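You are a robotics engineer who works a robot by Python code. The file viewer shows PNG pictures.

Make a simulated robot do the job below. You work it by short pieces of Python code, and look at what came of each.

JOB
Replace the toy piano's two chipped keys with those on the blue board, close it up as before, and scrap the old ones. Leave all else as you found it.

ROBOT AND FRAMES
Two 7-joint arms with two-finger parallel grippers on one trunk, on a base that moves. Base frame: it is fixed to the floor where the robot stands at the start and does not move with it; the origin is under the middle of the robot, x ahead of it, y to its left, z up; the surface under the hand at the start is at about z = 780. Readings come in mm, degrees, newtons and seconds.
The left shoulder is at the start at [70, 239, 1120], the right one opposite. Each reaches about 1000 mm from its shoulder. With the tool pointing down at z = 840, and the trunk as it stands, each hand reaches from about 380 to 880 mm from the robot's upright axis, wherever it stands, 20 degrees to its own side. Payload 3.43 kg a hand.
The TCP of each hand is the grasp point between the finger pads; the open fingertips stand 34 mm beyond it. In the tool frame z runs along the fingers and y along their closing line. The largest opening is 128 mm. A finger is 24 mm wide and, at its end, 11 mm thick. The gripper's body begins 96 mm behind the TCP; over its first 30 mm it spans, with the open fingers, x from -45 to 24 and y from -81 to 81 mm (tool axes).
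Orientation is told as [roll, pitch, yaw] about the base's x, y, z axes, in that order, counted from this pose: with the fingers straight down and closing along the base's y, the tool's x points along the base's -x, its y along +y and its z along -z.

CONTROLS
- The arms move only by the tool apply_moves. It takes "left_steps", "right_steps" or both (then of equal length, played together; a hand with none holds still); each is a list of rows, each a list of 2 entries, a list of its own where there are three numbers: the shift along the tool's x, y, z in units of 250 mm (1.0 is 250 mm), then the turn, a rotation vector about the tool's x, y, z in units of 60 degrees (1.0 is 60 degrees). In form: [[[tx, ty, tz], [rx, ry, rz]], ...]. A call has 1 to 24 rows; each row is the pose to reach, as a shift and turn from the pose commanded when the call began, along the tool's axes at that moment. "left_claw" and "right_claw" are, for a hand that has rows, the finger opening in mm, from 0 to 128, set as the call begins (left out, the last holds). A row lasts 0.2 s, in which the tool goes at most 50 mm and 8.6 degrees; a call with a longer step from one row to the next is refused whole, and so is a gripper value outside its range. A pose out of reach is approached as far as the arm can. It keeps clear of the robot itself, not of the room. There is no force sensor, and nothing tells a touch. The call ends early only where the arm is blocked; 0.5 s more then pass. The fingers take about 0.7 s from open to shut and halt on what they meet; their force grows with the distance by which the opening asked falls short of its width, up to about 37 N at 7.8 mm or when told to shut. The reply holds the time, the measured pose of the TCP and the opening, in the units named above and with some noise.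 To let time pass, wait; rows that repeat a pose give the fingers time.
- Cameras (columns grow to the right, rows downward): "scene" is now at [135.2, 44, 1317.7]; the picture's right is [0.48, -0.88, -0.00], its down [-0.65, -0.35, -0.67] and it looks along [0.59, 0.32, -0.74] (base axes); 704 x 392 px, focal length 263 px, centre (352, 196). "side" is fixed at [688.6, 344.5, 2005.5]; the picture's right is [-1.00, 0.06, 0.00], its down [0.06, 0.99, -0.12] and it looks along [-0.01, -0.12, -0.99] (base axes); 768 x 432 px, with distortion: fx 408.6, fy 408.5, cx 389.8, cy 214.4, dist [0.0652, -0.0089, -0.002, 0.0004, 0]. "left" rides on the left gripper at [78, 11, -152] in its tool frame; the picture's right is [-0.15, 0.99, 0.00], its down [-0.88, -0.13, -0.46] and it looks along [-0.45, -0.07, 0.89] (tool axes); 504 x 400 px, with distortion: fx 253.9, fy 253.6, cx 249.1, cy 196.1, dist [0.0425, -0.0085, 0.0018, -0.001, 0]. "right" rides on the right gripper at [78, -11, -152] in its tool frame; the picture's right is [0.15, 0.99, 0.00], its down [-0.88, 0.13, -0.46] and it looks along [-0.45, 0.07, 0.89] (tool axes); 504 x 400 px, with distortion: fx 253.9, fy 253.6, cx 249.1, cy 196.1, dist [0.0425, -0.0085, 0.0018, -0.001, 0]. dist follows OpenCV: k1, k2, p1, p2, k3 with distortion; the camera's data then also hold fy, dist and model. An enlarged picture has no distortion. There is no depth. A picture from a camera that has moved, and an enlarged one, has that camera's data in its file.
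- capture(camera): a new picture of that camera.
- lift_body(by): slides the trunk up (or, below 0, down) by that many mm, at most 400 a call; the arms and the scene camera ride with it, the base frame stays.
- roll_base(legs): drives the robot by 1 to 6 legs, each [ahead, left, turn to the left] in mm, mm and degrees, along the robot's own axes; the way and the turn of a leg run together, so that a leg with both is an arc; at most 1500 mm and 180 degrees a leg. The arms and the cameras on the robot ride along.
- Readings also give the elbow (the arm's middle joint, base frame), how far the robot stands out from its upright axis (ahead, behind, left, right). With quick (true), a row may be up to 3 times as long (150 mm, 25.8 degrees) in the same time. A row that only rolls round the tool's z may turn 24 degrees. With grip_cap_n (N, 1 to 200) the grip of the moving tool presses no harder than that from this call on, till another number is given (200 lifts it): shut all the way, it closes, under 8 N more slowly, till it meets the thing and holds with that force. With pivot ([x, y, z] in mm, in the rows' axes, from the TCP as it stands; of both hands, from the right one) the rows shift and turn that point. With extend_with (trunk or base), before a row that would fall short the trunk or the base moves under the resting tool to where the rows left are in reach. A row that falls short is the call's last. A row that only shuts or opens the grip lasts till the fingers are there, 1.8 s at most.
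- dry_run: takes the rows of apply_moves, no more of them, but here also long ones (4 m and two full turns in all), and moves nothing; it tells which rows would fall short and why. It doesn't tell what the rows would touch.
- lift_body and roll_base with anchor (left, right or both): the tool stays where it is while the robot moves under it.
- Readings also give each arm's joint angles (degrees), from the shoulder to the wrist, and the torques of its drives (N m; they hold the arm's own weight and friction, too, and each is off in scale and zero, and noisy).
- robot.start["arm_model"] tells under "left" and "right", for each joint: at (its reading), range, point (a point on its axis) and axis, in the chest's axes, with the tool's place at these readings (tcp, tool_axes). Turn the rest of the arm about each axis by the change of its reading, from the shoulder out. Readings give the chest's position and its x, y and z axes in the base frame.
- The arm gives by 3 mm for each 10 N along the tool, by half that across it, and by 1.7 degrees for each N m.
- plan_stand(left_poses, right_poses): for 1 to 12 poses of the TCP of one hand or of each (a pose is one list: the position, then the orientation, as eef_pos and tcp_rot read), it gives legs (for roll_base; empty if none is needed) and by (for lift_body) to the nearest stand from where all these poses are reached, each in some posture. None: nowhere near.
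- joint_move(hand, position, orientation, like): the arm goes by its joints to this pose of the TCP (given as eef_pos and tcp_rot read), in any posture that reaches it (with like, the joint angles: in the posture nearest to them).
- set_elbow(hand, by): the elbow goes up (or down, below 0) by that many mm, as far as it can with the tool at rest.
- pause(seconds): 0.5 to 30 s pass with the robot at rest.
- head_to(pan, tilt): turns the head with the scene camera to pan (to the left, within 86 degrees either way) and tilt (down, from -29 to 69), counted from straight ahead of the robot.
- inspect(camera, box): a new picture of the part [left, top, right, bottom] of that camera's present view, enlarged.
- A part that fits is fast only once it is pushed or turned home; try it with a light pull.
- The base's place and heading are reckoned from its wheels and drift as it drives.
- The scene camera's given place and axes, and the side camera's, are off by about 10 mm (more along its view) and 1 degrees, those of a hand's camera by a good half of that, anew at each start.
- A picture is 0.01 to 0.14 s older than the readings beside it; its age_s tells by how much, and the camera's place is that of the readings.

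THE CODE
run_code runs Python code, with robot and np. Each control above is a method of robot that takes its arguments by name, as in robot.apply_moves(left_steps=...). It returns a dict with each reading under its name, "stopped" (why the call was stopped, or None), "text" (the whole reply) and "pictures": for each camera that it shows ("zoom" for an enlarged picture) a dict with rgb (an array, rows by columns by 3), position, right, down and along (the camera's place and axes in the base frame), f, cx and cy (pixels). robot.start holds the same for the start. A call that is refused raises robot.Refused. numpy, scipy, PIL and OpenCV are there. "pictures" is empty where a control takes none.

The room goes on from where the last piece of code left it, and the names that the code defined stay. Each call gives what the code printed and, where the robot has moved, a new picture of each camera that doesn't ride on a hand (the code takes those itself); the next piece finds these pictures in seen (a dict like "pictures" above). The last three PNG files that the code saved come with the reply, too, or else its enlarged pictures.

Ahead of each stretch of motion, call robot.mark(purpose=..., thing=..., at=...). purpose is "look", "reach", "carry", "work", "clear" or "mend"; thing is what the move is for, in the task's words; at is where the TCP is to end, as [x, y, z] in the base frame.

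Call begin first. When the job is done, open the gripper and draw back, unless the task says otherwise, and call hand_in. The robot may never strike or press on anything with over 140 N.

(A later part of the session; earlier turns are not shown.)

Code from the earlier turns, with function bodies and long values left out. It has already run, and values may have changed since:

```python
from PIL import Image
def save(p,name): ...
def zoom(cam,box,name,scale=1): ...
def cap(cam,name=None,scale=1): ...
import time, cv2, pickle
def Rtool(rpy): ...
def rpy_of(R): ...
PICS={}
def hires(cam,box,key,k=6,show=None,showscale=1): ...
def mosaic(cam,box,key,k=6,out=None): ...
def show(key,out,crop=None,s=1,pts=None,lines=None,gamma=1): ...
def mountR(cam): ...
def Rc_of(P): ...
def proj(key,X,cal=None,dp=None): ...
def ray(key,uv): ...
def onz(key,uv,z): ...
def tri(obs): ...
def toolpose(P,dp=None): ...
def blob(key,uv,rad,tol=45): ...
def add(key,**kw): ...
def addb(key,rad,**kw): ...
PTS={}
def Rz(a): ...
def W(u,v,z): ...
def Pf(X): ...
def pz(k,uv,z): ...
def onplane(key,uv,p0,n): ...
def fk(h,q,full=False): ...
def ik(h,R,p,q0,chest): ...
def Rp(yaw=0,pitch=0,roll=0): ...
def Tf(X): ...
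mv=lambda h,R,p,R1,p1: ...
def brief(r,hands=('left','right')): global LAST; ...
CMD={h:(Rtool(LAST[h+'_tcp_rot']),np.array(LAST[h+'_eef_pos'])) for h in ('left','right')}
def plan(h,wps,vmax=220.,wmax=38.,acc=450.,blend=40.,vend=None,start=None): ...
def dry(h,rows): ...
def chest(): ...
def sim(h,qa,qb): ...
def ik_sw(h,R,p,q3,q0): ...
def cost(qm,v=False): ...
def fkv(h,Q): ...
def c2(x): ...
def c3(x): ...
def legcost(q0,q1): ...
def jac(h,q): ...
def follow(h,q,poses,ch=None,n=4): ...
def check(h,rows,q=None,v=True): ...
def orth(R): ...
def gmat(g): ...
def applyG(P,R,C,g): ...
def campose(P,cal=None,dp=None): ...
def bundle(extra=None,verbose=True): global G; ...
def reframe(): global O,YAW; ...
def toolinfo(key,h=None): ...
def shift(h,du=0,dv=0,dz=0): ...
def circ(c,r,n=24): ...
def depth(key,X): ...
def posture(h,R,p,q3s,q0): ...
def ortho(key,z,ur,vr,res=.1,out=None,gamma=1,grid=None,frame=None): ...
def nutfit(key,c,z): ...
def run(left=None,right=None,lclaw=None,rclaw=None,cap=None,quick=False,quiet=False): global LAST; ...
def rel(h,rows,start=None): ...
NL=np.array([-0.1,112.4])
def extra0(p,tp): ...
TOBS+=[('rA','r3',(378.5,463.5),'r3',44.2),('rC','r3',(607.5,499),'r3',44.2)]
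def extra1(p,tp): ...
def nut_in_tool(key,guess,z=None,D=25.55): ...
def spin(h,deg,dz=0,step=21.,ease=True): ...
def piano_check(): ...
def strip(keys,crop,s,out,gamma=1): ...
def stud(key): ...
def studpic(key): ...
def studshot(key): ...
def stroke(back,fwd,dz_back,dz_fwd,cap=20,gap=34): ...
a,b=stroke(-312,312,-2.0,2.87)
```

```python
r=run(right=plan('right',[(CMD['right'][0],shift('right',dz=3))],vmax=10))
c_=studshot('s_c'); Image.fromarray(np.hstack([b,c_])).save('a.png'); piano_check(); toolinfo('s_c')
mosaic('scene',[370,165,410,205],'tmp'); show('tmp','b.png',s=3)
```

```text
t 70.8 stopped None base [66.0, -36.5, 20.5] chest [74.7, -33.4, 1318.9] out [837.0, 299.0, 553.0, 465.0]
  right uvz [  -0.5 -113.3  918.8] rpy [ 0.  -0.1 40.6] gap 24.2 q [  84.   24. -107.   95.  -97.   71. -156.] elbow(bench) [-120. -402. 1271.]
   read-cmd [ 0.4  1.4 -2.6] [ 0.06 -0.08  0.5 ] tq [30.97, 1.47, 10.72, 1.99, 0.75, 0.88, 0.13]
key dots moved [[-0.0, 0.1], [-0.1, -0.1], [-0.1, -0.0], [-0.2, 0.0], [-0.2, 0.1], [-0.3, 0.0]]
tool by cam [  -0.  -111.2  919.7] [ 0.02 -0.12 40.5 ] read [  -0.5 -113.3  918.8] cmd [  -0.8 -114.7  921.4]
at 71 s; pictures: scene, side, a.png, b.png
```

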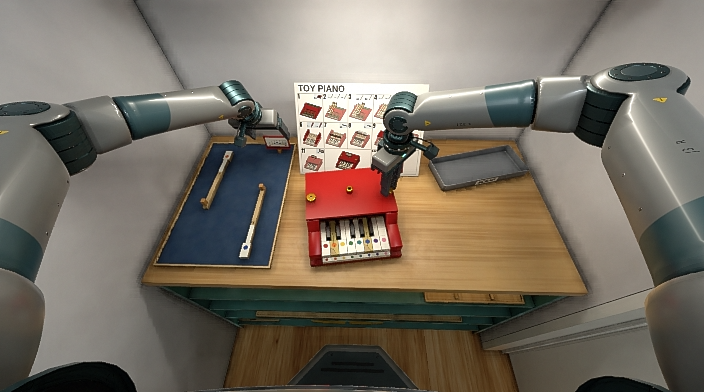

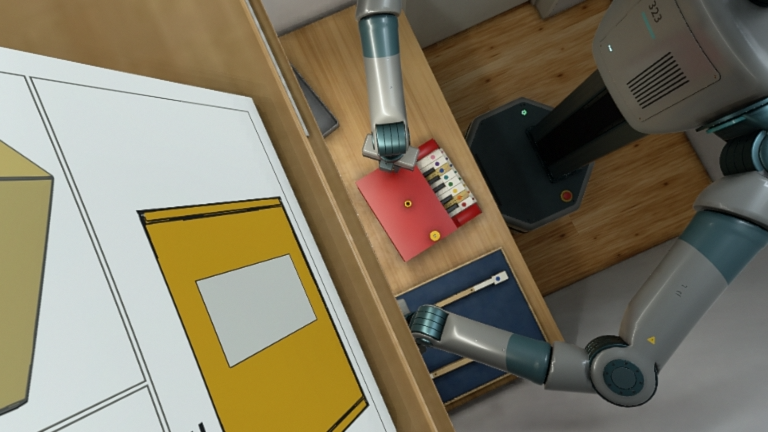

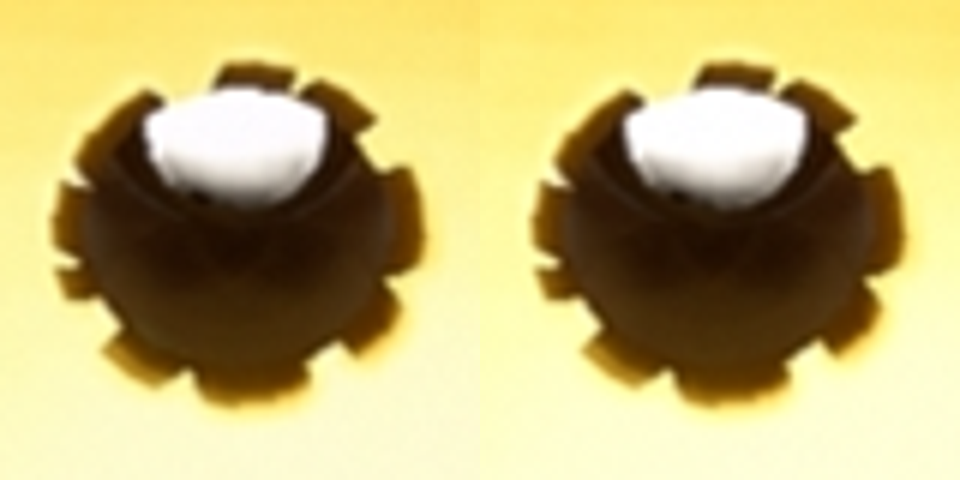

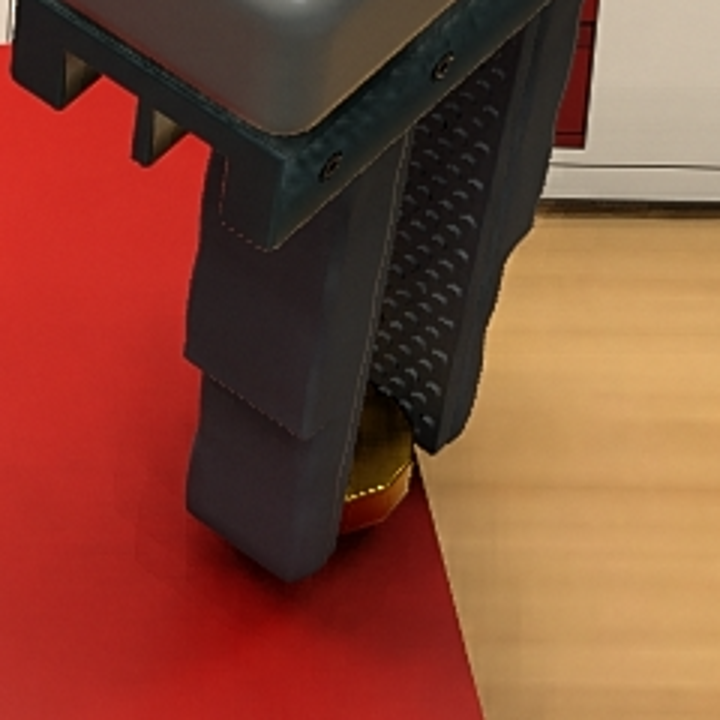

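```python
NS=4
def until_free(maxn,dzb=-4.9):
    global NS
    ims=[]
    for i in range(maxn):
        z0=LAST['right_eef_pos'][2]
        a,b=stroke(-312,312,dzb,4.9+0.87); dzb=-4.9; NS+=1; ims+=[a[::2,::2],b[::2,::2]]
        dz=LAST['right_eef_pos'][2]-z0; lag=LAST['right_eef_pos'][2]-CMD['right'][1][2]; print('stroke',NS,'rise',round(dz,1),'lag',round(lag,1))
        if lag>-1.2: break
    Image.fromarray(np.hstack(ims)).save('a.png'); piano_check()
until_free(2)
```

```text
gap 24.6 q7 153.4
t 79.7 stopped None base [66.0, -36.5, 20.5] chest [72.9, -34.4, 1320.1] out [836.0, 299.0, 553.0, 465.0]
  right uvz [  -1.4 -112.9  923.7] rpy [-0.   0.1 40.3] gap 24.7 q [  85.   24. -108.   95.  -97.   71. -156.] elbow(bench) [-120. -402. 1277.]
   read-cmd [-0.6  1.8  1.4] [-0.06  0.08  0.2 ] tq [29.24, 0.31, 9.35, 1.02, 0.09, -0.08, 0.07]
stroke 5 rise 4.9 lag 1.4
key dots moved [[-0.0, 0.1], [-0.2, -0.1], [-0.2, -0.0], [-0.2, -0.0], [-0.3, -0.0], [-0.3, -0.0]]
at 80 s; pictures: scene, side, a.png
```

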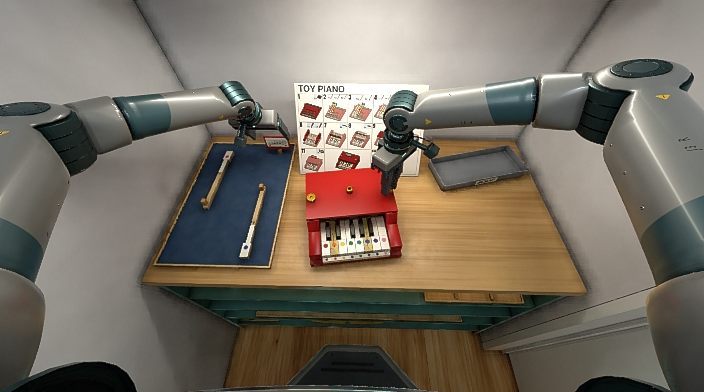

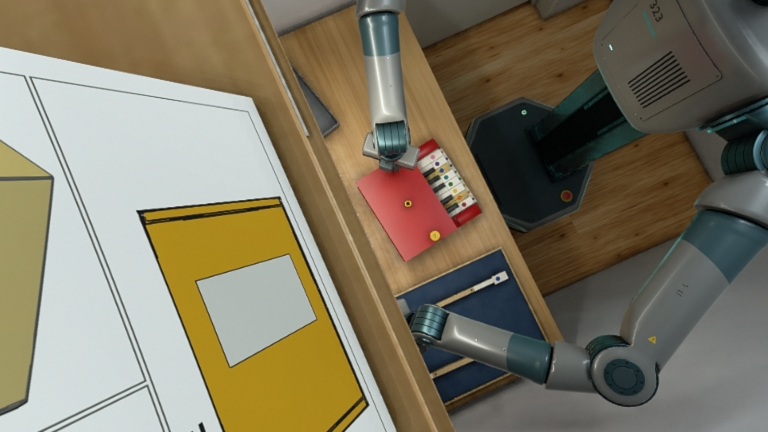

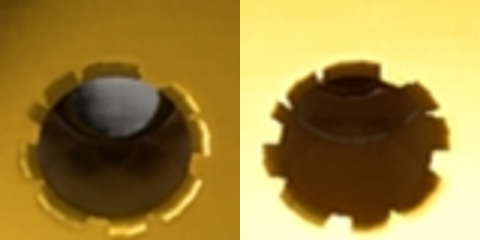

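```python
Rc,pc=chest()
for z in (830,930):
  for u,v in [(-90,-240),(-180,-200),(-180,-300),(-20,-400),(-130,-400),(-200,-420),(60,-200),(112,-350),(130,-470)]:
    out=[]
    for q3 in (-30,-45,-60,-100,-140):
        q,e=ik_sw('right',Rp(0),W(u,v,z),q3,np.array([50,30,q3,90,-120,90,-100.])); out.append('%d:b%d q6 %d q5 %d%s'%(q3,Tf(Rc@fk('right',q,True)[2][3]+pc)[1],q[5],q[4],'!' if e>1 else ''))
    print(z,(u,v),' | '.join(out))
```

```text
830 (-90, -240) -30:b-423 q6 110 q5 -144 | -45:b-475 q6 102 q5 -133 | -60:b-506 q6 93 q5 -126 | -100:b-525 q6 70 q5 -112 | -140:b-460 q6 42 q5 -101
830 (-180, -200) -30:b-421 q6 116 q5 -148 | -45:b-481 q6 106 q5 -137 | -60:b-515 q6 97 q5 -131 | -100:b-536 q6 75 q5 -121 | -140:b-464 q6 48 q5 -118
830 (-180, -300) -30:b-522 q6 104 q5 -136 | -45:b-562 q6 95 q5 -129 | -60:b-584 q6 87 q5 -125 | -100:b-596 q6 69 q5 -118 | -140:b-551 q6 47 q5 -115
830 (-20, -400) -30:b-487 q6 98 q5 -135 | -45:b-520 q6 91 q5 -125 | -60:b-541 q6 83 q5 -117 | -100:b-554 q6 64 q5 -99 | -140:b-511 q6 42 q5 -77
830 (-130, -400) -30:b-558 q6 96 q5 -129 | -45:b-588 q6 88 q5 -122 | -60:b-604 q6 80 q5 -117 | -100:b-613 q6 64 q5 -108 | -140:b-579 q6 43 q5 -99
830 (-200, -420) -30:b-609 q6 89 q5 -124 | -45:b-629 q6 81 q5 -120 | -60:b-639 q6 75 q5 -117 | -100:b-645 q6 62 q5 -113 | -140:b-623 q6 46 q5 -109
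830 (60, -200) -30:b-318 q6 103 q5 -152 | -45:b-360 q6 97 q5 -139 | -60:b-389 q6 90 q5 -127 | -100:b-409 q6 68 q5 -100 | -140:b-347 q6 43 q5 -68
830 (112, -350) -30:b-366 q6 91 q5 -146 | -45:b-390 q6 87 q5 -133 | -60:b-407 q6 82 q5 -121 | -100:b-419 q6 66 q5 -89 | -140:b-383 q6 51 q5 -52
830 (130, -470) -30:b-362 q6 74 q5 -144! | -45:b-362 q6 73 q5 -130! | -60:b-362 q6 72 q5 -116! | -100:b-362 q6 68 q5 -77! | -140:b-362 q6 65 q5 -37!
930 (-90, -240) -30:b-438 q6 122 q5 -134 | -45:b-492 q6 111 q5 -123 | -60:b-523 q6 100 q5 -116 | -100:b-542 q6 76 q5 -104 | -140:b-477 q6 47 q5 -92
930 (-180, -200) -30:b-431 q6 128 q5 -135 | -45:b-493 q6 116 q5 -124 | -60:b-528 q6 105 q5 -118 | -100:b-548 q6 80 q5 -111 | -140:b-476 q6 50 q5 -108
930 (-180, -300) -30:b-545 q6 114 q5 -123 | -45:b-582 q6 103 q5 -117 | -60:b-601 q6 95 q5 -114 | -100:b-612 q6 76 q5 -109 | -140:b-572 q6 53 q5 -105
930 (-20, -400) -30:b-510 q6 108 q5 -129 | -45:b-543 q6 100 q5 -119 | -60:b-563 q6 92 q5 -111 | -100:b-575 q6 72 q5 -95 | -140:b-534 q6 50 q5 -76
930 (-130, -400) -30:b-584 q6 105 q5 -119 | -45:b-610 q6 96 q5 -113 | -60:b-623 q6 88 q5 -109 | -100:b-630 q6 72 q5 -102 | -140:b-602 q6 53 q5 -93
930 (-200, -420) -30:b-635 q6 96 q5 -114 | -45:b-650 q6 88 q5 -111 | -60:b-656 q6 83 q5 -109 | -100:b-660 q6 71 q5 -105 | -140:b-646 q6 57 q5 -101
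930 (60, -200) -30:b-331 q6 115 q5 -147 | -45:b-379 q6 107 q5 -132 | -60:b-410 q6 99 q5 -120 | -100:b-432 q6 74 q5 -95 | -140:b-364 q6 48 q5 -65
930 (112, -350) -30:b-390 q6 104 q5 -143 | -45:b-420 q6 98 q5 -129 | -60:b-440 q6 92 q5 -117 | -100:b-455 q6 73 q5 -88 | -140:b-411 q6 55 q5 -55
930 (130, -470) -30:b-405 q6 92 q5 -143 | -45:b-419 q6 89 q5 -129 | -60:b-429 q6 86 q5 -116 | -100:b-436 q6 74 q5 -82 | -140:b-414 q6 64 q5 -44
at 80 s; pictures: none, as the robot has not moved
```

```python
addb('r6w',28,d3=(62,604),d4=(127,627),d5=(190,649),d7=(312,692)); add('r6w',lBR=(837,147),lFR=(539,708),boss=(138.5,287.5),postBR=(1089,278))
addb('r7w',32,d8=(950,226),d7=(993,286),d5=(1071,395),d4=(1108,444)); add('r7w',lFR=(709,289),lBR=(303,699),postBR=(72,396))
TOBS+=[('rA','r6',(335/1.5-.2,248/1.5-.2),'r6',24.5),('rC','r6',(627/1.5-.2,293/1.5-.2),'r6',24.5),('rA','r4',(268/1.5-.2,238/1.5-.2),'r4',35.9),('rC','r4',(691/1.5-.2,305/1.5-.2),'r4',35.9)]
add('r4',nutR=(308,286.3))
s=bundle(extra1); reframe()
for n in ('nutR','nutL','lFR','boss','postBR','d4','nbdot','nbham','sock'): print(n,Pf(PTS[n]).round(1),end='; ')
def sweep(k1,k2,ur,vr,zs,res=.5):
    sc=[]
    for z in zs:
        A=[cv2.cvtColor(ortho(k,z,ur,vr,res),cv2.COLOR_RGB2GRAY).astype(np.float32) for k in (k1,k2)]
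        A=[cv2.GaussianBlur(a,(0,0),1.5)-cv2.GaussianBlur(a,(0,0),8) for a in A]; sc.append((A[0]*A[1]).sum()/np.sqrt((A[0]**2).sum()*(A[1]**2).sum()))
    return zs[int(np.argmax(sc))],round(max(sc),2)
print(); zs=np.arange(770,795,.5)
print(sweep('r6w','r7w',(0,80),(-250,-180),zs),sweep('r3','r6w',(0,70),(-250,-190),zs),sweep('r3','r7w',(-60,60),(-220,-160),zs))
```

```text
cost 50.4 rms 1.08 G [ 0.96 -0.97 -0.44]
  big trFL sc1 [4.3 1. ]
  big rB sc1 [0.3 3.9]
  big lD l2 [0.7 4.2]
scene [ 1.35 -1.19  1.64  0.79 -0.85 -0.95]
side [ 5.   -2.4  11.04 -0.7   0.01  0.08]
left [ 5.84  3.66 -4.35 -0.02 -0.    0.2 ]
right [-2.74  4.17 -5.93  0.08  0.19 -0.43]
O [614.1 184.3   0. ] YAW 28.15
nutR [  -0.1 -112.5  891.6]; nutL [  0.1 112.5 891.6]; lFR [ -64.3 -129.6  877.3]; boss [ 15.4  -0.1 895.4]; postBR [ 123.  -255.5  787.2]; d4 [-126.6   11.6  828.9]; nbdot [-95.1 312.2 806.2]; nbham [113.  281.3 827.1]; sock [297.5 235.  808.4]; 
(np.float64(782.0), np.float32(0.94)) (np.float64(783.5), np.float32(0.05)) (np.float64(782.5), np.float32(0.19))
at 80 s; pictures: none, as the robot has not moved
```

```python
TZ=782.5
NUTR_CMD=Pf(CMD['right'][1]); print(NUTR_CMD)
pN1=W(75,-190,818.3)
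robot.mark(purpose='carry',thing='right lid nut',at=pN1.round().tolist())
R_=CMD['right'][0]
rows=plan('right',[(R_,shift('right',dz=26),12,90),(Rp(-20),W(75,-190,940),45),(Rp(-45),W(75,-190,835),10),(Rp(-45),pN1,None,35)])
ok,_,_=check('right',rows); assert ok
r=run(right=rows)
mosaic('right',[200,130,320,230],'r9',k=6); toolinfo('r9'); show('r9','a.png',gamma=.7)
mosaic('scene',[370,150,440,215],'tmp'); show('tmp','b.png',s=2.5)
```

```text
[  -0.62755373 -115.01296898  922.26832823]
right 17 rows; end q [  75.   21. -106.   66.  -95.   64.  -94.] margins [83. 44. 40. 50. 68. 42. 15.] elbow b -415.0 -383.0 zmin 1202.0 end elbow [-125. -383. 1202.]
t 83.6 stopped None base [66.0, -36.5, 20.5] chest [74.2, -34.9, 1320.7] out [836.0, 299.0, 553.0, 454.0]
  right uvz [  74.  -189.7  820.3] rpy [ -0.1  -0.2 -45. ] gap 24.7 q [  75.   22. -106.   68.  -96.   65.  -93.] elbow(bench) [-129. -389. 1206.]
   read-cmd [-1.   0.3  2. ] [-0.21 -0.07  0.05] tq [30.11, 0.33, 8.64, 0.22, 0.12, 0.03, 0.12]
tool by cam [  75.  -189.5  823.3] [ -0.05  -0.33 -44.88] read [  74.  -189.7  820.3] cmd [  75.  -190.   818.3]
at 84 s; pictures: scene, side, a.png, b.png
```

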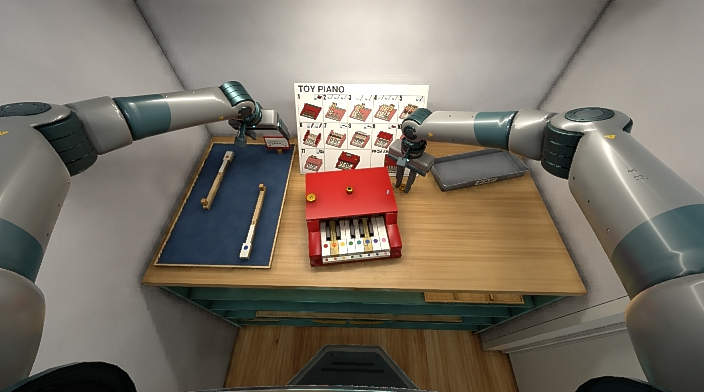

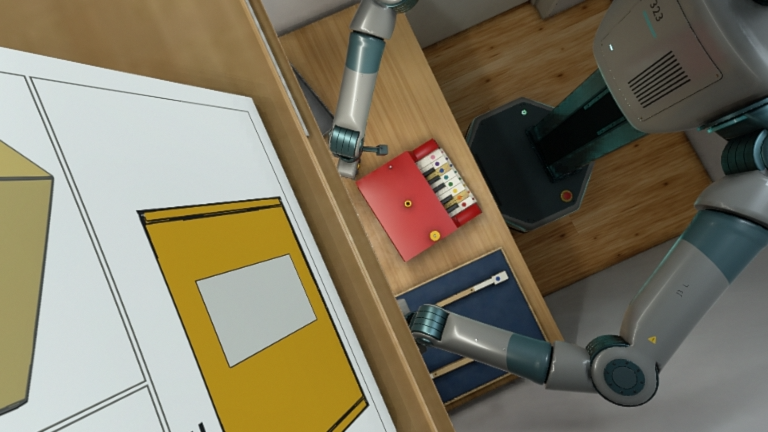

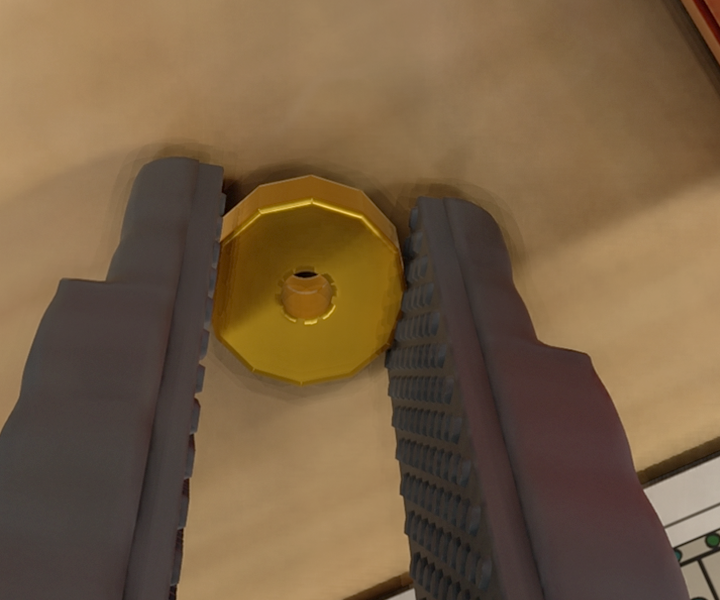

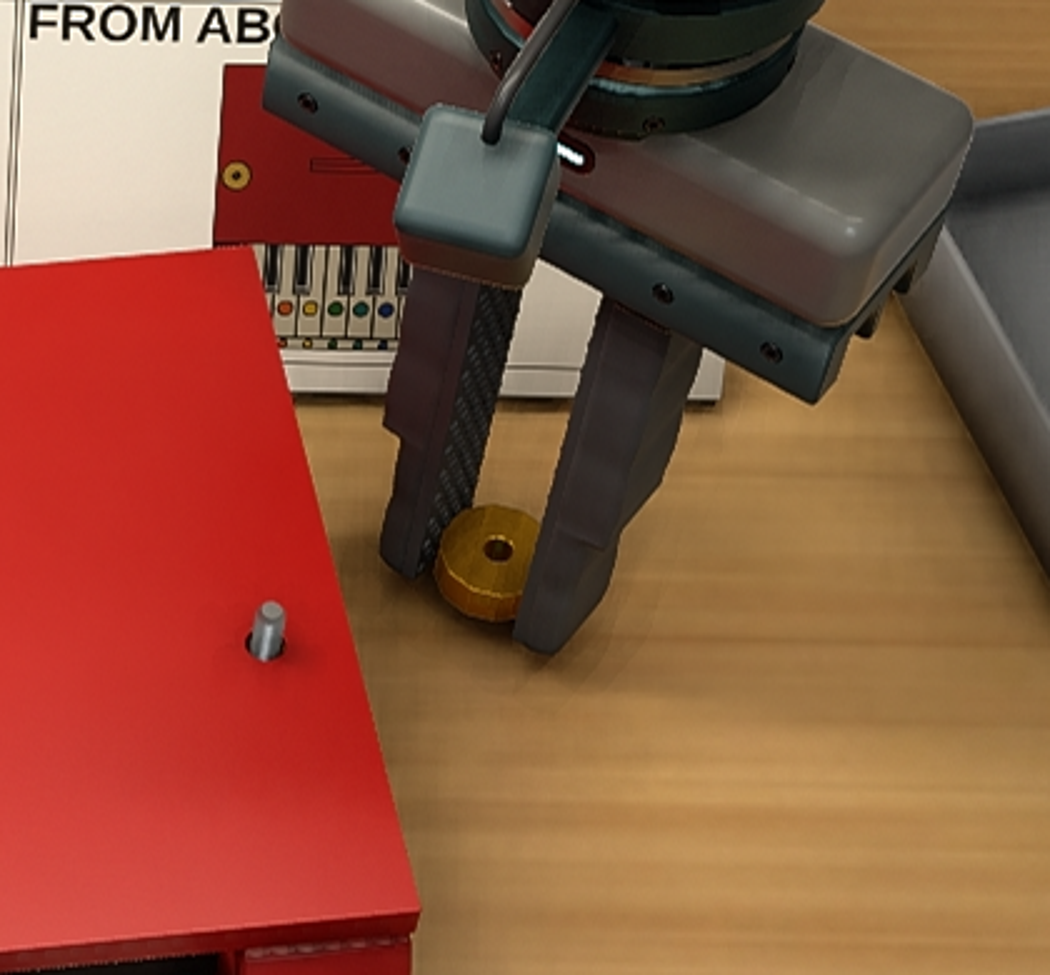

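```python
N1_CMD=CMD['right']
robot.mark(purpose='clear',thing='right lid nut',at=W(75,-190,900).round().tolist())
run(right=[CMD['right']],rclaw=40,quiet=True)
robot.mark(purpose='reach',thing='left lid nut',at=W(0,112,913).round().tolist())
rows=plan('right',[(Rp(-45),W(75,-190,850),12,120),(Rp(-90),W(65,-170,965),50),(Rp(-250),W(-0.5,111,965),30),(Rp(-263),W(-0.5,111,935))],wmax=95,acc=600)
ok,Q,E=check('right',rows); assert ok; dry('right',rows)
r=run(right=rows,quick=True)
mosaic('right',[200,110,320,210],'r10',k=6); toolinfo('r10'); show('r10','a.png',gamma=.7)
print(nut_in_tool('r10',NL))
mosaic('right',[60,0,440,260],'r10w',k=3,out='b.png'); PICS['r10w']['view']='r10'
```

```text
right 15 rows; end q [ 79.  -2. -99.  77. -99.  80. 156.] margins [84. 21. 41. 59. 65. 34. 16.] elbow b -410.0 -211.0 zmin 1208.0 end elbow [ -99. -211. 1237.]
right 15 every row is in reach
t 87.8 stopped None base [66.0, -36.5, 20.5] chest [72.6, -32.7, 1320.7] out [836.0, 299.0, 554.0, 299.0]
  right uvz [ -1.6 112.  935.3] rpy [ 0.   0.  97.1] gap 40.6 q [  81.   -2. -100.   79.  -98.   78.  157.] elbow(bench) [ -95. -213. 1245.]
   read-cmd [-1.1  1.   0.3] [0.   0.   0.15] tq [27.94, -0.95, 9.13, 0.93, -0.04, -0.05, 0.06]
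tool by cam [ -0.9 113.5 937.3] [ 0.02 -0.18 97.11] read [ -1.6 112.  935.3] cmd [ -0.5 111.  935. ]
(array([ 0.84690282, -1.39902869, 45.72268252]), array([  0.5 , 113.  ,  25.57,  15.08]))
at 88 s; pictures: scene, side, a.png, b.png
```

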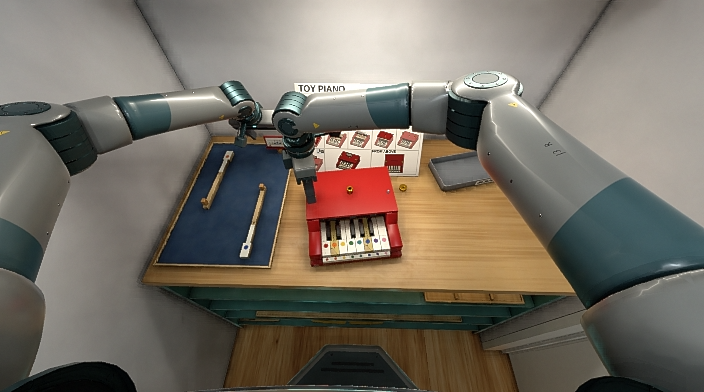

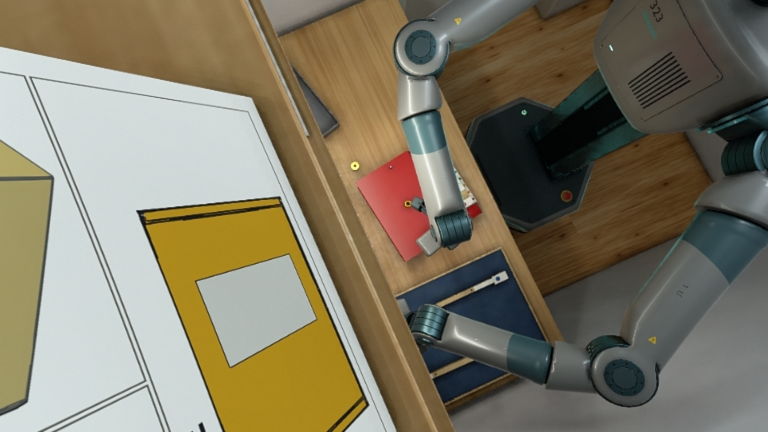

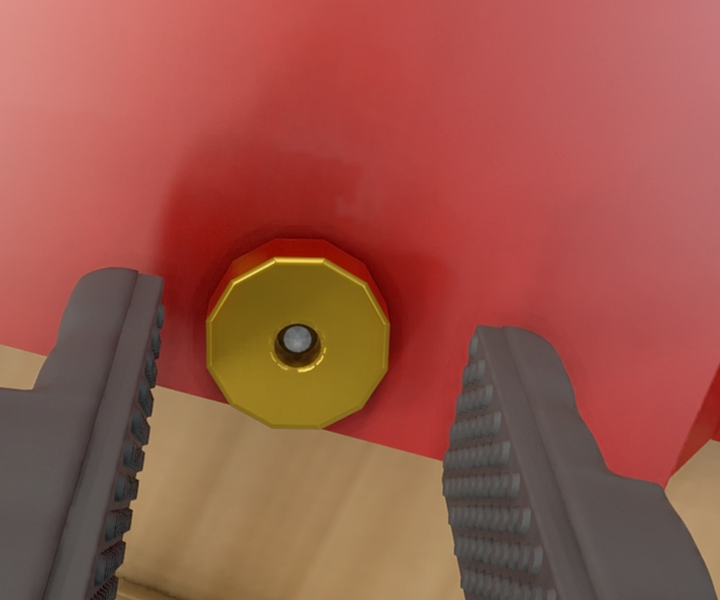

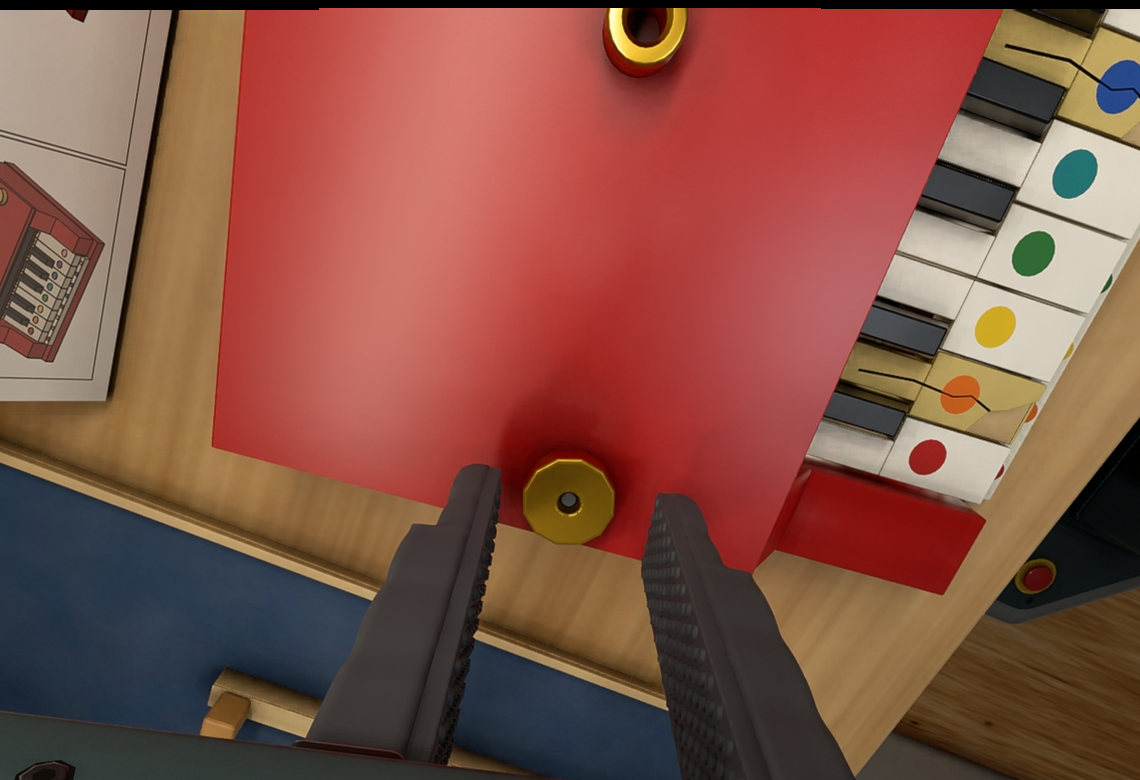

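```python
addb('r10w',32,d1=(927,457),d3=(995,327),d4=(1033,254),d5=(1075,174)); add('r10w',lBL=(212,445),nutL=(569,501.5))
t,_=nut_in_tool('r10',NL)
p1=CMD['right'][1]+CMD['right'][0]@(t-[0,0,23.5])
r=run(right=plan('right',[(CMD['right'][0],p1+[0,0,10],6),(CMD['right'][0],p1)],vmax=60),rclaw=35)
mosaic('right',[200,130,320,230],'r11',k=6); t,_=nut_in_tool('r11',NL); print(t); NUTL_CMD=Pf(CMD['right'][1]); print(NUTL_CMD)
assert np.hypot(t[0],t[1])<1.6 and 22<t[2]<28
robot.mark(purpose='work',thing='left lid nut',at=CMD['right'][1].round().tolist())
run(right=[(CMD['right'][0],CMD['right'][1]+CMD['right'][0]@[t[0],t[1],0])],rclaw=0,cap=20,quiet=True); a0=studshot('sL0')
rows=spin('right',314,dz=1.3); assert check('right',rows)[0]; run(right=rows); b0=studshot('s_b'); piano_check()
a,b=stroke(-314,314,-.3,1.17); piano_check()
Image.fromarray(np.hstack([x[::2,::2] for x in (a0,b0,a,b)])).save('a.png')
```

```text
t 88.8 stopped None base [66.0, -36.5, 20.5] chest [72.9, -32.6, 1320.7] out [836.0, 299.0, 554.0, 299.0]
  right uvz [  0.6 112.7 913.9] rpy [ 0.1  0.1 97.1] gap 35.5 q [  79.   -2. -101.   77.  -99.   77.  156.] elbow(bench) [-100. -211. 1234.]
   read-cmd [-0.4  2.3  1.1] [-0.11  0.09  0.15] tq [28.22, -2.19, 8.66, 1.07, -0.06, -0.07, 0.14]
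[-1.67674859  0.92058457 27.43778675]
[  0.99181203 110.32990858 912.77731748]
Traceback (most recent call last):
  File "code60", line 7, in <module>
    assert np.hypot(t[0],t[1])<1.6 and 22<t[2]<28
           ^^^^^^^^^^^^^^^^^^^^^^^^^^^^^^^^^^^^^^
AssertionError
at 89 s; pictures: scene, side, 333_zoom.png, 334_zoom.png, 335_zoom.png
```

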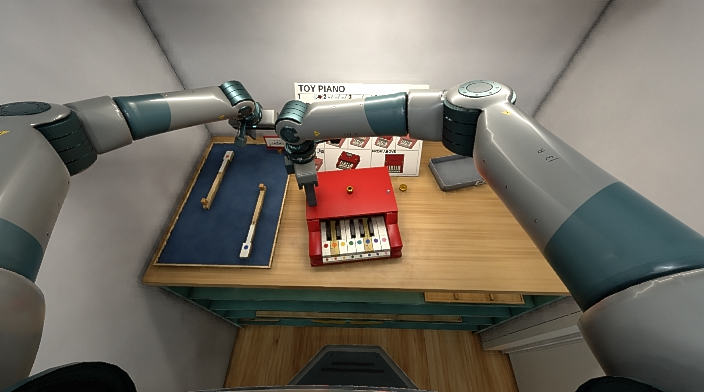

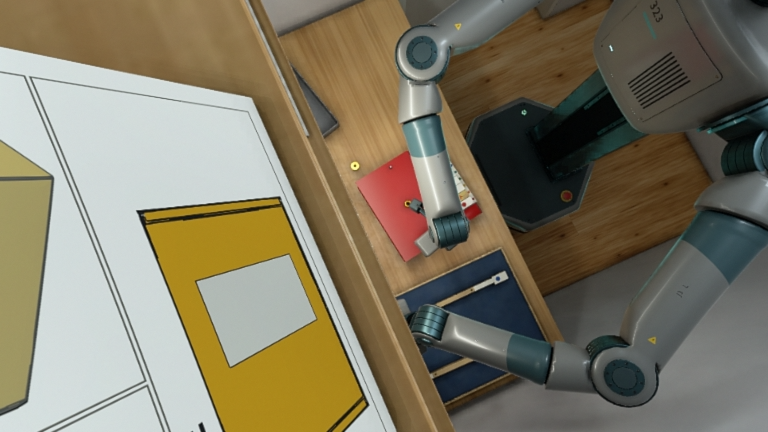

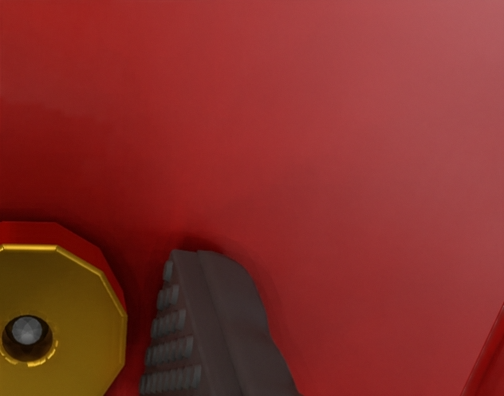

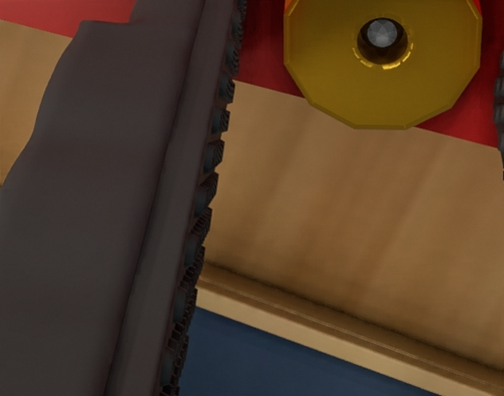

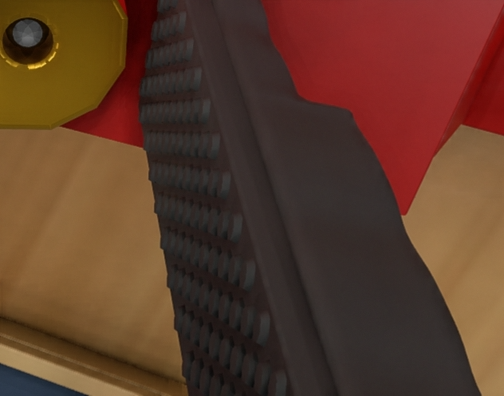

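```python
strip(['r4','r11'],(190,150,430,400),3,'a.png')
def pix_in_tool(key,uv,tz):
    C,d=ray(key,uv); Rt,pt=toolpose(PICS[key]); c=(C-pt)@Rt; e=d@Rt; return c+e*(tz-c[2])/e[2]
print(pix_in_tool('r4',(308,286.3),24.6))
```

```text
[ 0.59747811  0.06501539 24.6       ]
at 89 s; pictures: a.png
```

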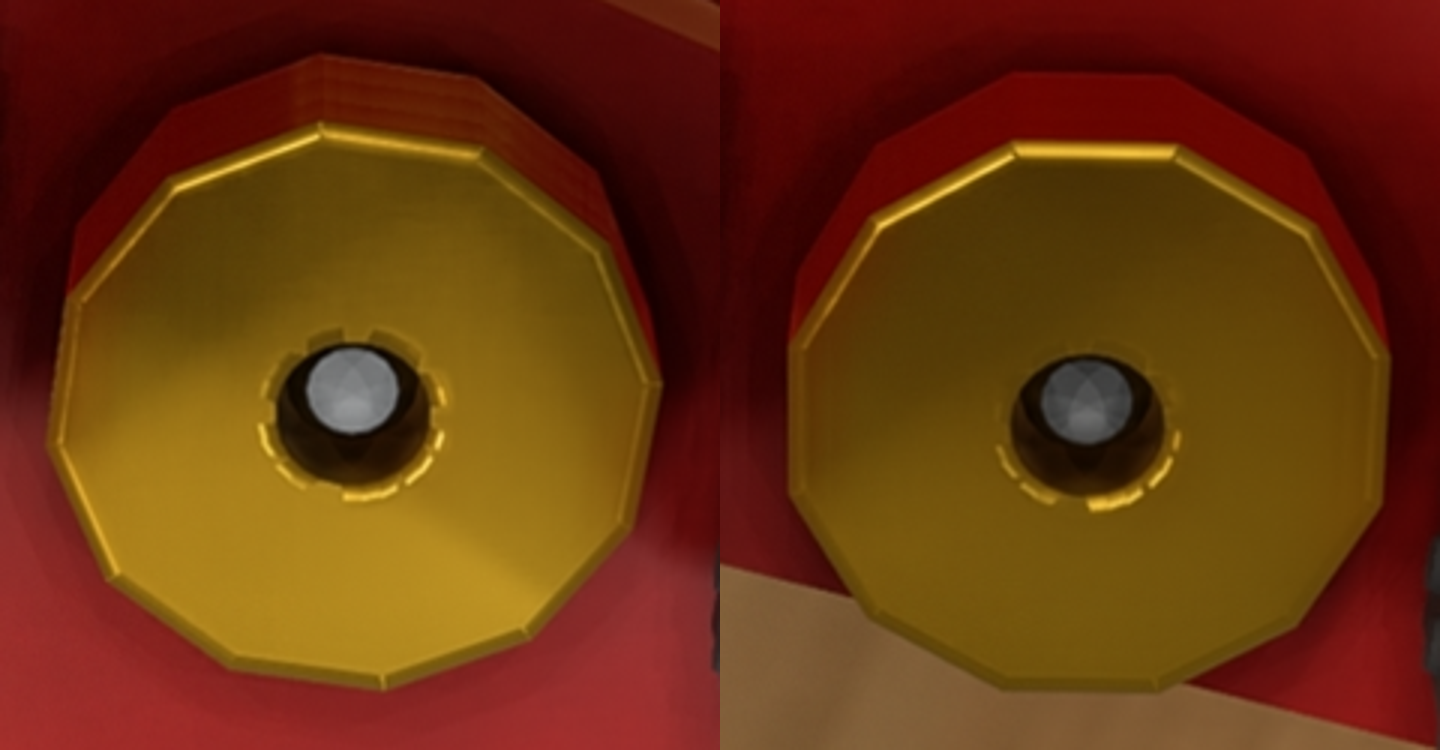

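```python
robot.mark(purpose='work',thing='left lid nut',at=CMD['right'][1].round().tolist())
run(right=[(CMD['right'][0],CMD['right'][1]+CMD['right'][0]@[-0.3,0.6,0])],rclaw=0,cap=20,quiet=True); a0=studshot('sL0'); NUTL_CMD=Pf(CMD['right'][1])
rows=spin('right',314,dz=1.3); assert check('right',rows)[0]; run(right=rows); b0=studshot('s_b'); piano_check()
a,b=stroke(-314,314,-.3,1.17); piano_check()
Image.fromarray(np.hstack([x[::2,::2] for x in (a0,b0,a,b)])).save('a.png')
```

```text
right 16 rows; end q [  84.   -3. -109.   76.  -92.   71. -158.] margins [86. 20. 38. 68. 66. 39. 14.] elbow b -207.0 -199.0 zmin 1232.0 end elbow [ -96. -199. 1263.]
t 93.7 stopped None base [66.0, -36.5, 20.5] chest [73.0, -32.6, 1321.1] out [836.0, 299.0, 554.0, 301.0]
  right uvz [ -1.4 110.8 915.9] rpy [ 0.2  0.1 51.3] gap 24.6 q [  84.   -3. -109.   78.  -92.   71. -157.] elbow(bench) [ -95. -204. 1265.]
   read-cmd [-1.8  0.2  1.8] [0.05 0.22 0.35] tq [30.02, -1.01, 10.02, -0.21, 0.0, -0.1, 0.11]
key dots moved [[-0.6, 0.2], [0.4, -0.1], [-0.7, 0.2], [0.2, 0.0], [-0.2, -0.1], [-1.3, -3.5]]
gap 24.2 q7 156.4
t 102.7 stopped None base [66.0, -36.5, 20.5] chest [74.1, -32.7, 1322.0] out [836.0, 299.0, 553.0, 301.0]
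  right uvz [ -0.5 111.2 915.4] rpy [ 0.   0.  51.5] gap 24.2 q [  84.   -3. -108.   78.  -93.   71. -157.] elbow(bench) [ -98. -203. 1265.]
   read-cmd [-0.9  0.7  0.5] [0.   0.   0.55] tq [28.89, -3.07, 10.17, 1.52, 0.64, -0.38, 0.06]
key dots moved [[-0.7, 0.3], [0.3, -0.1], [-0.6, 0.2], [0.6, -0.1], [-0.3, -0.1], [-1.2, -3.2]]
at 103 s; pictures: scene, side, a.png
```

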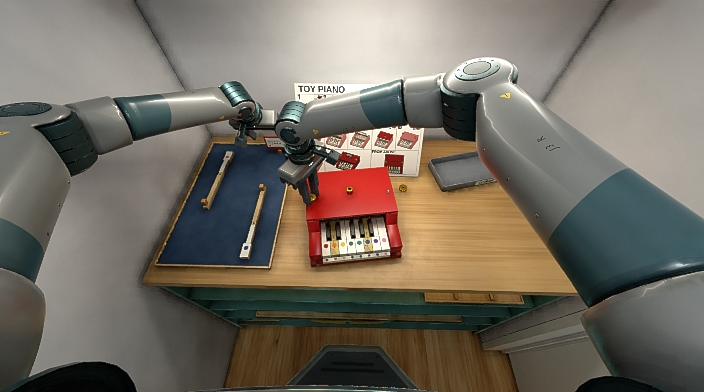

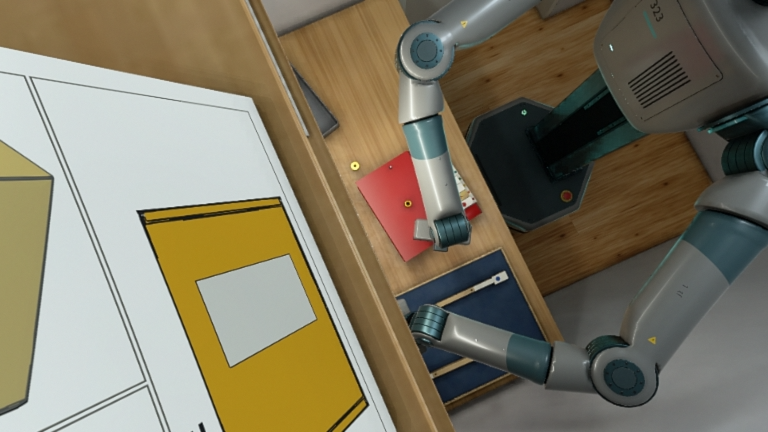

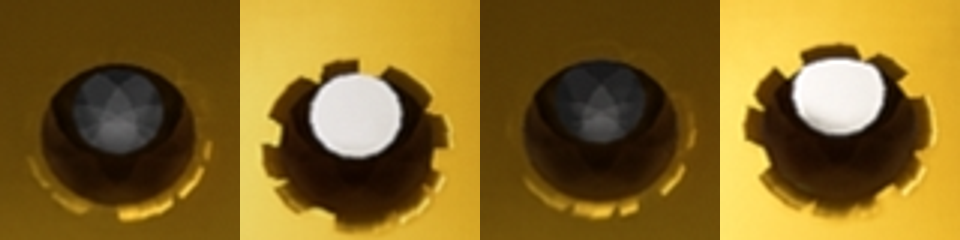

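```python
ims=[]
for dzf in (0.87,0.87,5.8):
    a,b=stroke(-314,314,0,dzf); ims+=[a[::2,::2],b[::2,::2]]
Image.fromarray(np.hstack(ims)).save('a.png'); print(Pf(CMD['right'][1]))
```

```text
gap 24.3 q7 156.4
t 111.7 stopped None base [66.1, -36.5, 20.5] chest [73.8, -32.3, 1322.3] out [836.0, 299.0, 553.0, 301.0]
  right uvz [ -1.  112.2 917.4] rpy [-0.2  0.1 51.3] gap 24.3 q [  84.   -3. -108.   78.  -93.   72. -157.] elbow(bench) [ -99. -204. 1265.]
   read-cmd [-1.4  1.6  1.6] [-0.2  -0.09  0.35] tq [27.77, -1.89, 8.7, 1.24, 0.63, -0.06, 0.09]
gap 24.6 q7 156.7
t 120.6 stopped None base [66.0, -36.5, 20.5] chest [72.4, -33.0, 1321.2] out [836.0, 299.0, 554.0, 301.0]
  right uvz [ -1.  111.4 918.6] rpy [-0.1  0.1 51.2] gap 24.5 q [  84.   -3. -108.   78.  -93.   71. -157.] elbow(bench) [ -97. -200. 1266.]
   read-cmd [-1.3  0.9  1.9] [-0.14 -0.02  0.25] tq [28.27, -2.06, 8.93, 0.42, 0.19, -0.09, 0.06]
gap 24.7 q7 156.9
t 130.5 stopped None base [66.0, -36.5, 20.5] chest [72.9, -33.2, 1322.7] out [836.0, 299.0, 553.0, 300.0]
  right uvz [ -1.6 111.8 923.7] rpy [-0.2  0.  51. ] gap 24.7 q [  84.   -3. -108.   78.  -93.   72. -156.] elbow(bench) [ -95. -203. 1272.]
   read-cmd [-1.9  1.2  1.2] [-0.13 -0.16  0.05] tq [28.05, -1.37, 8.95, -0.02, -0.01, -0.1, 0.04]
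[  0.35972354 110.55455082 922.48731748]
at 131 s; pictures: scene, side, a.png
```

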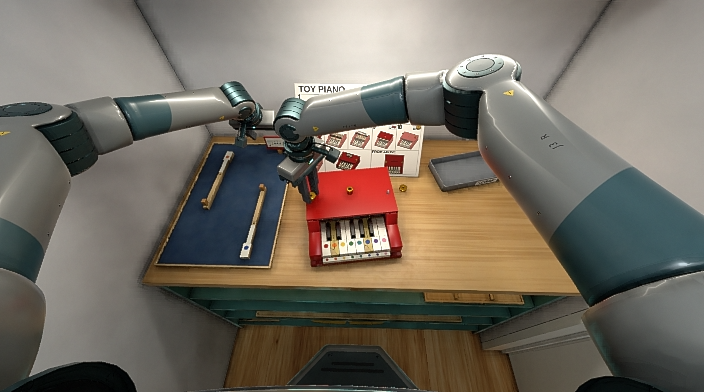

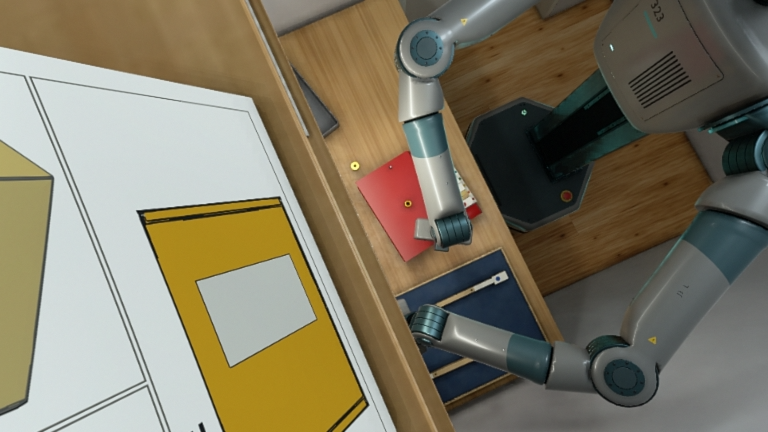

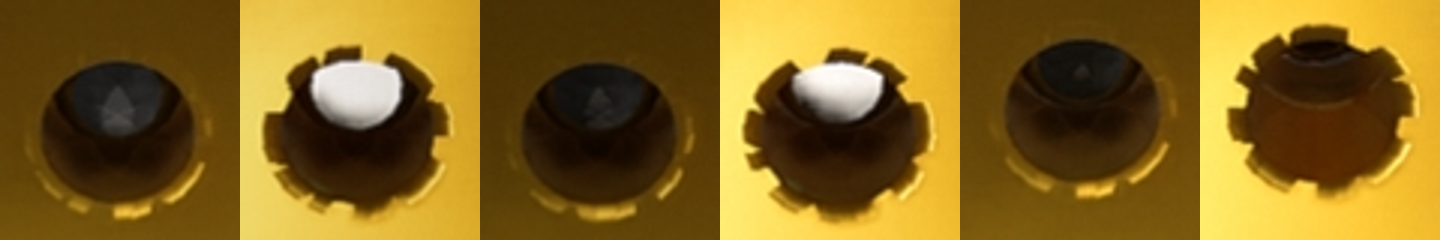

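```python
pN2=W(75,-252,817.6)
robot.mark(purpose='carry',thing='left lid nut',at=pN2.round().tolist())
R_=CMD['right'][0]
rows=plan('right',[(R_,shift('right',dz=34),16,90),(Rp(5),W(70,-240,955),70),(Rp(0),W(75,-252,835),10),(Rp(0),pN2,None,35)])
ok,_,_=check('right',rows); assert ok
print([Pf(p).round().tolist() for R,p in rows])
r=run(right=rows); N2_CMD=CMD['right']
robot.mark(purpose='clear',thing='left lid nut',at=W(75,-252,900).round().tolist())
run(right=[CMD['right']],rclaw=36,quiet=True)
robot.mark(purpose='reach',thing='piano lid',at=W(15,0,913).round().tolist())
rows=plan('right',[(Rp(0),W(75,-252,850),10,120),(Rp(0),W(65,-220,960),50),(Rp(0),W(15.5,-1.5,965),25),(Rp(0),W(15.5,-1.5,938))])
ok,_,_=check('right',rows); assert ok
r=run(right=rows)
mosaic('right',[20,0,490,290],'r12w',k=3,out='a.png'); PICS['r12w']['view']='r12'
mosaic('right',[210,120,295,185],'r12',k=6); toolinfo('r12'); show('r12','b.png',s=2)
```

```text
right 17 rows; end q [  76.   26. -109.   65.  -91.   62. -146.] margins [82. 20. 38. 59. 72. 42. 14.] elbow b -439.0 -202.0 zmin 1215.0 end elbow [-133. -413. 1215.]
[[0.0, 111.0, 931.0], [1.0, 109.0, 948.0], [5.0, 90.0, 956.0], [13.0, 49.0, 956.0], [21.0, 7.0, 956.0], [29.0, -35.0, 956.0], [38.0, -77.0, 956.0], [46.0, -119.0, 956.0], [54.0, -161.0, 955.0], [63.0, -202.0, 953.0], [70.0, -236.0, 929.0], [73.0, -247.0, 888.0], [74.0, -250.0, 854.0], [75.0, -252.0, 837.0], [75.0, -252.0, 830.0], [75.0, -252.0, 823.0], [75.0, -252.0, 818.0]]
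t 134.3 stopped None base [66.0, -36.5, 20.5] chest [74.0, -34.8, 1323.3] out [836.0, 299.0, 552.0, 484.0]
  right uvz [  77.  -251.4  819.6] rpy [-0.1  0.   0. ] gap 24.7 q [  77.   26. -110.   67.  -92.   61. -145.] elbow(bench) [-135. -417. 1218.]
   read-cmd [2.  0.6 2. ] [-0.1  -0.    0.05] tq [29.87, 1.72, 7.46, -0.3, 0.0, -0.1, 0.07]
right 12 rows; end q [  86.   10. -108.   85.  -92.   71. -112.] margins [81. 33. 37. 57. 72. 43. 27.] elbow b -436.0 -300.0 zmin 1221.0 end elbow [ -92. -300. 1285.]
t 138.0 stopped None base [66.0, -36.5, 20.5] chest [72.2, -35.5, 1322.7] out [836.0, 299.0, 553.0, 359.0]
  right uvz [ 13.5  -1.4 941.1] rpy [-0.2  0.1  0. ] gap 36.6 q [  87.   10. -108.   87.  -92.   71. -110.] elbow(bench) [ -92. -306. 1293.]
   read-cmd [-2.   0.1  3.1] [-0.2   0.1   0.05] tq [28.85, -0.03, 8.95, -0.01, 0.06, -0.05, 0.1]
tool by cam [ 15.2  -0.  942.9] [-0.08 -0.14  0.06] read [ 13.5  -1.4 941.1] cmd [ 15.5  -1.5 938. ]
at 138 s; pictures: scene, side, a.png, b.png
```

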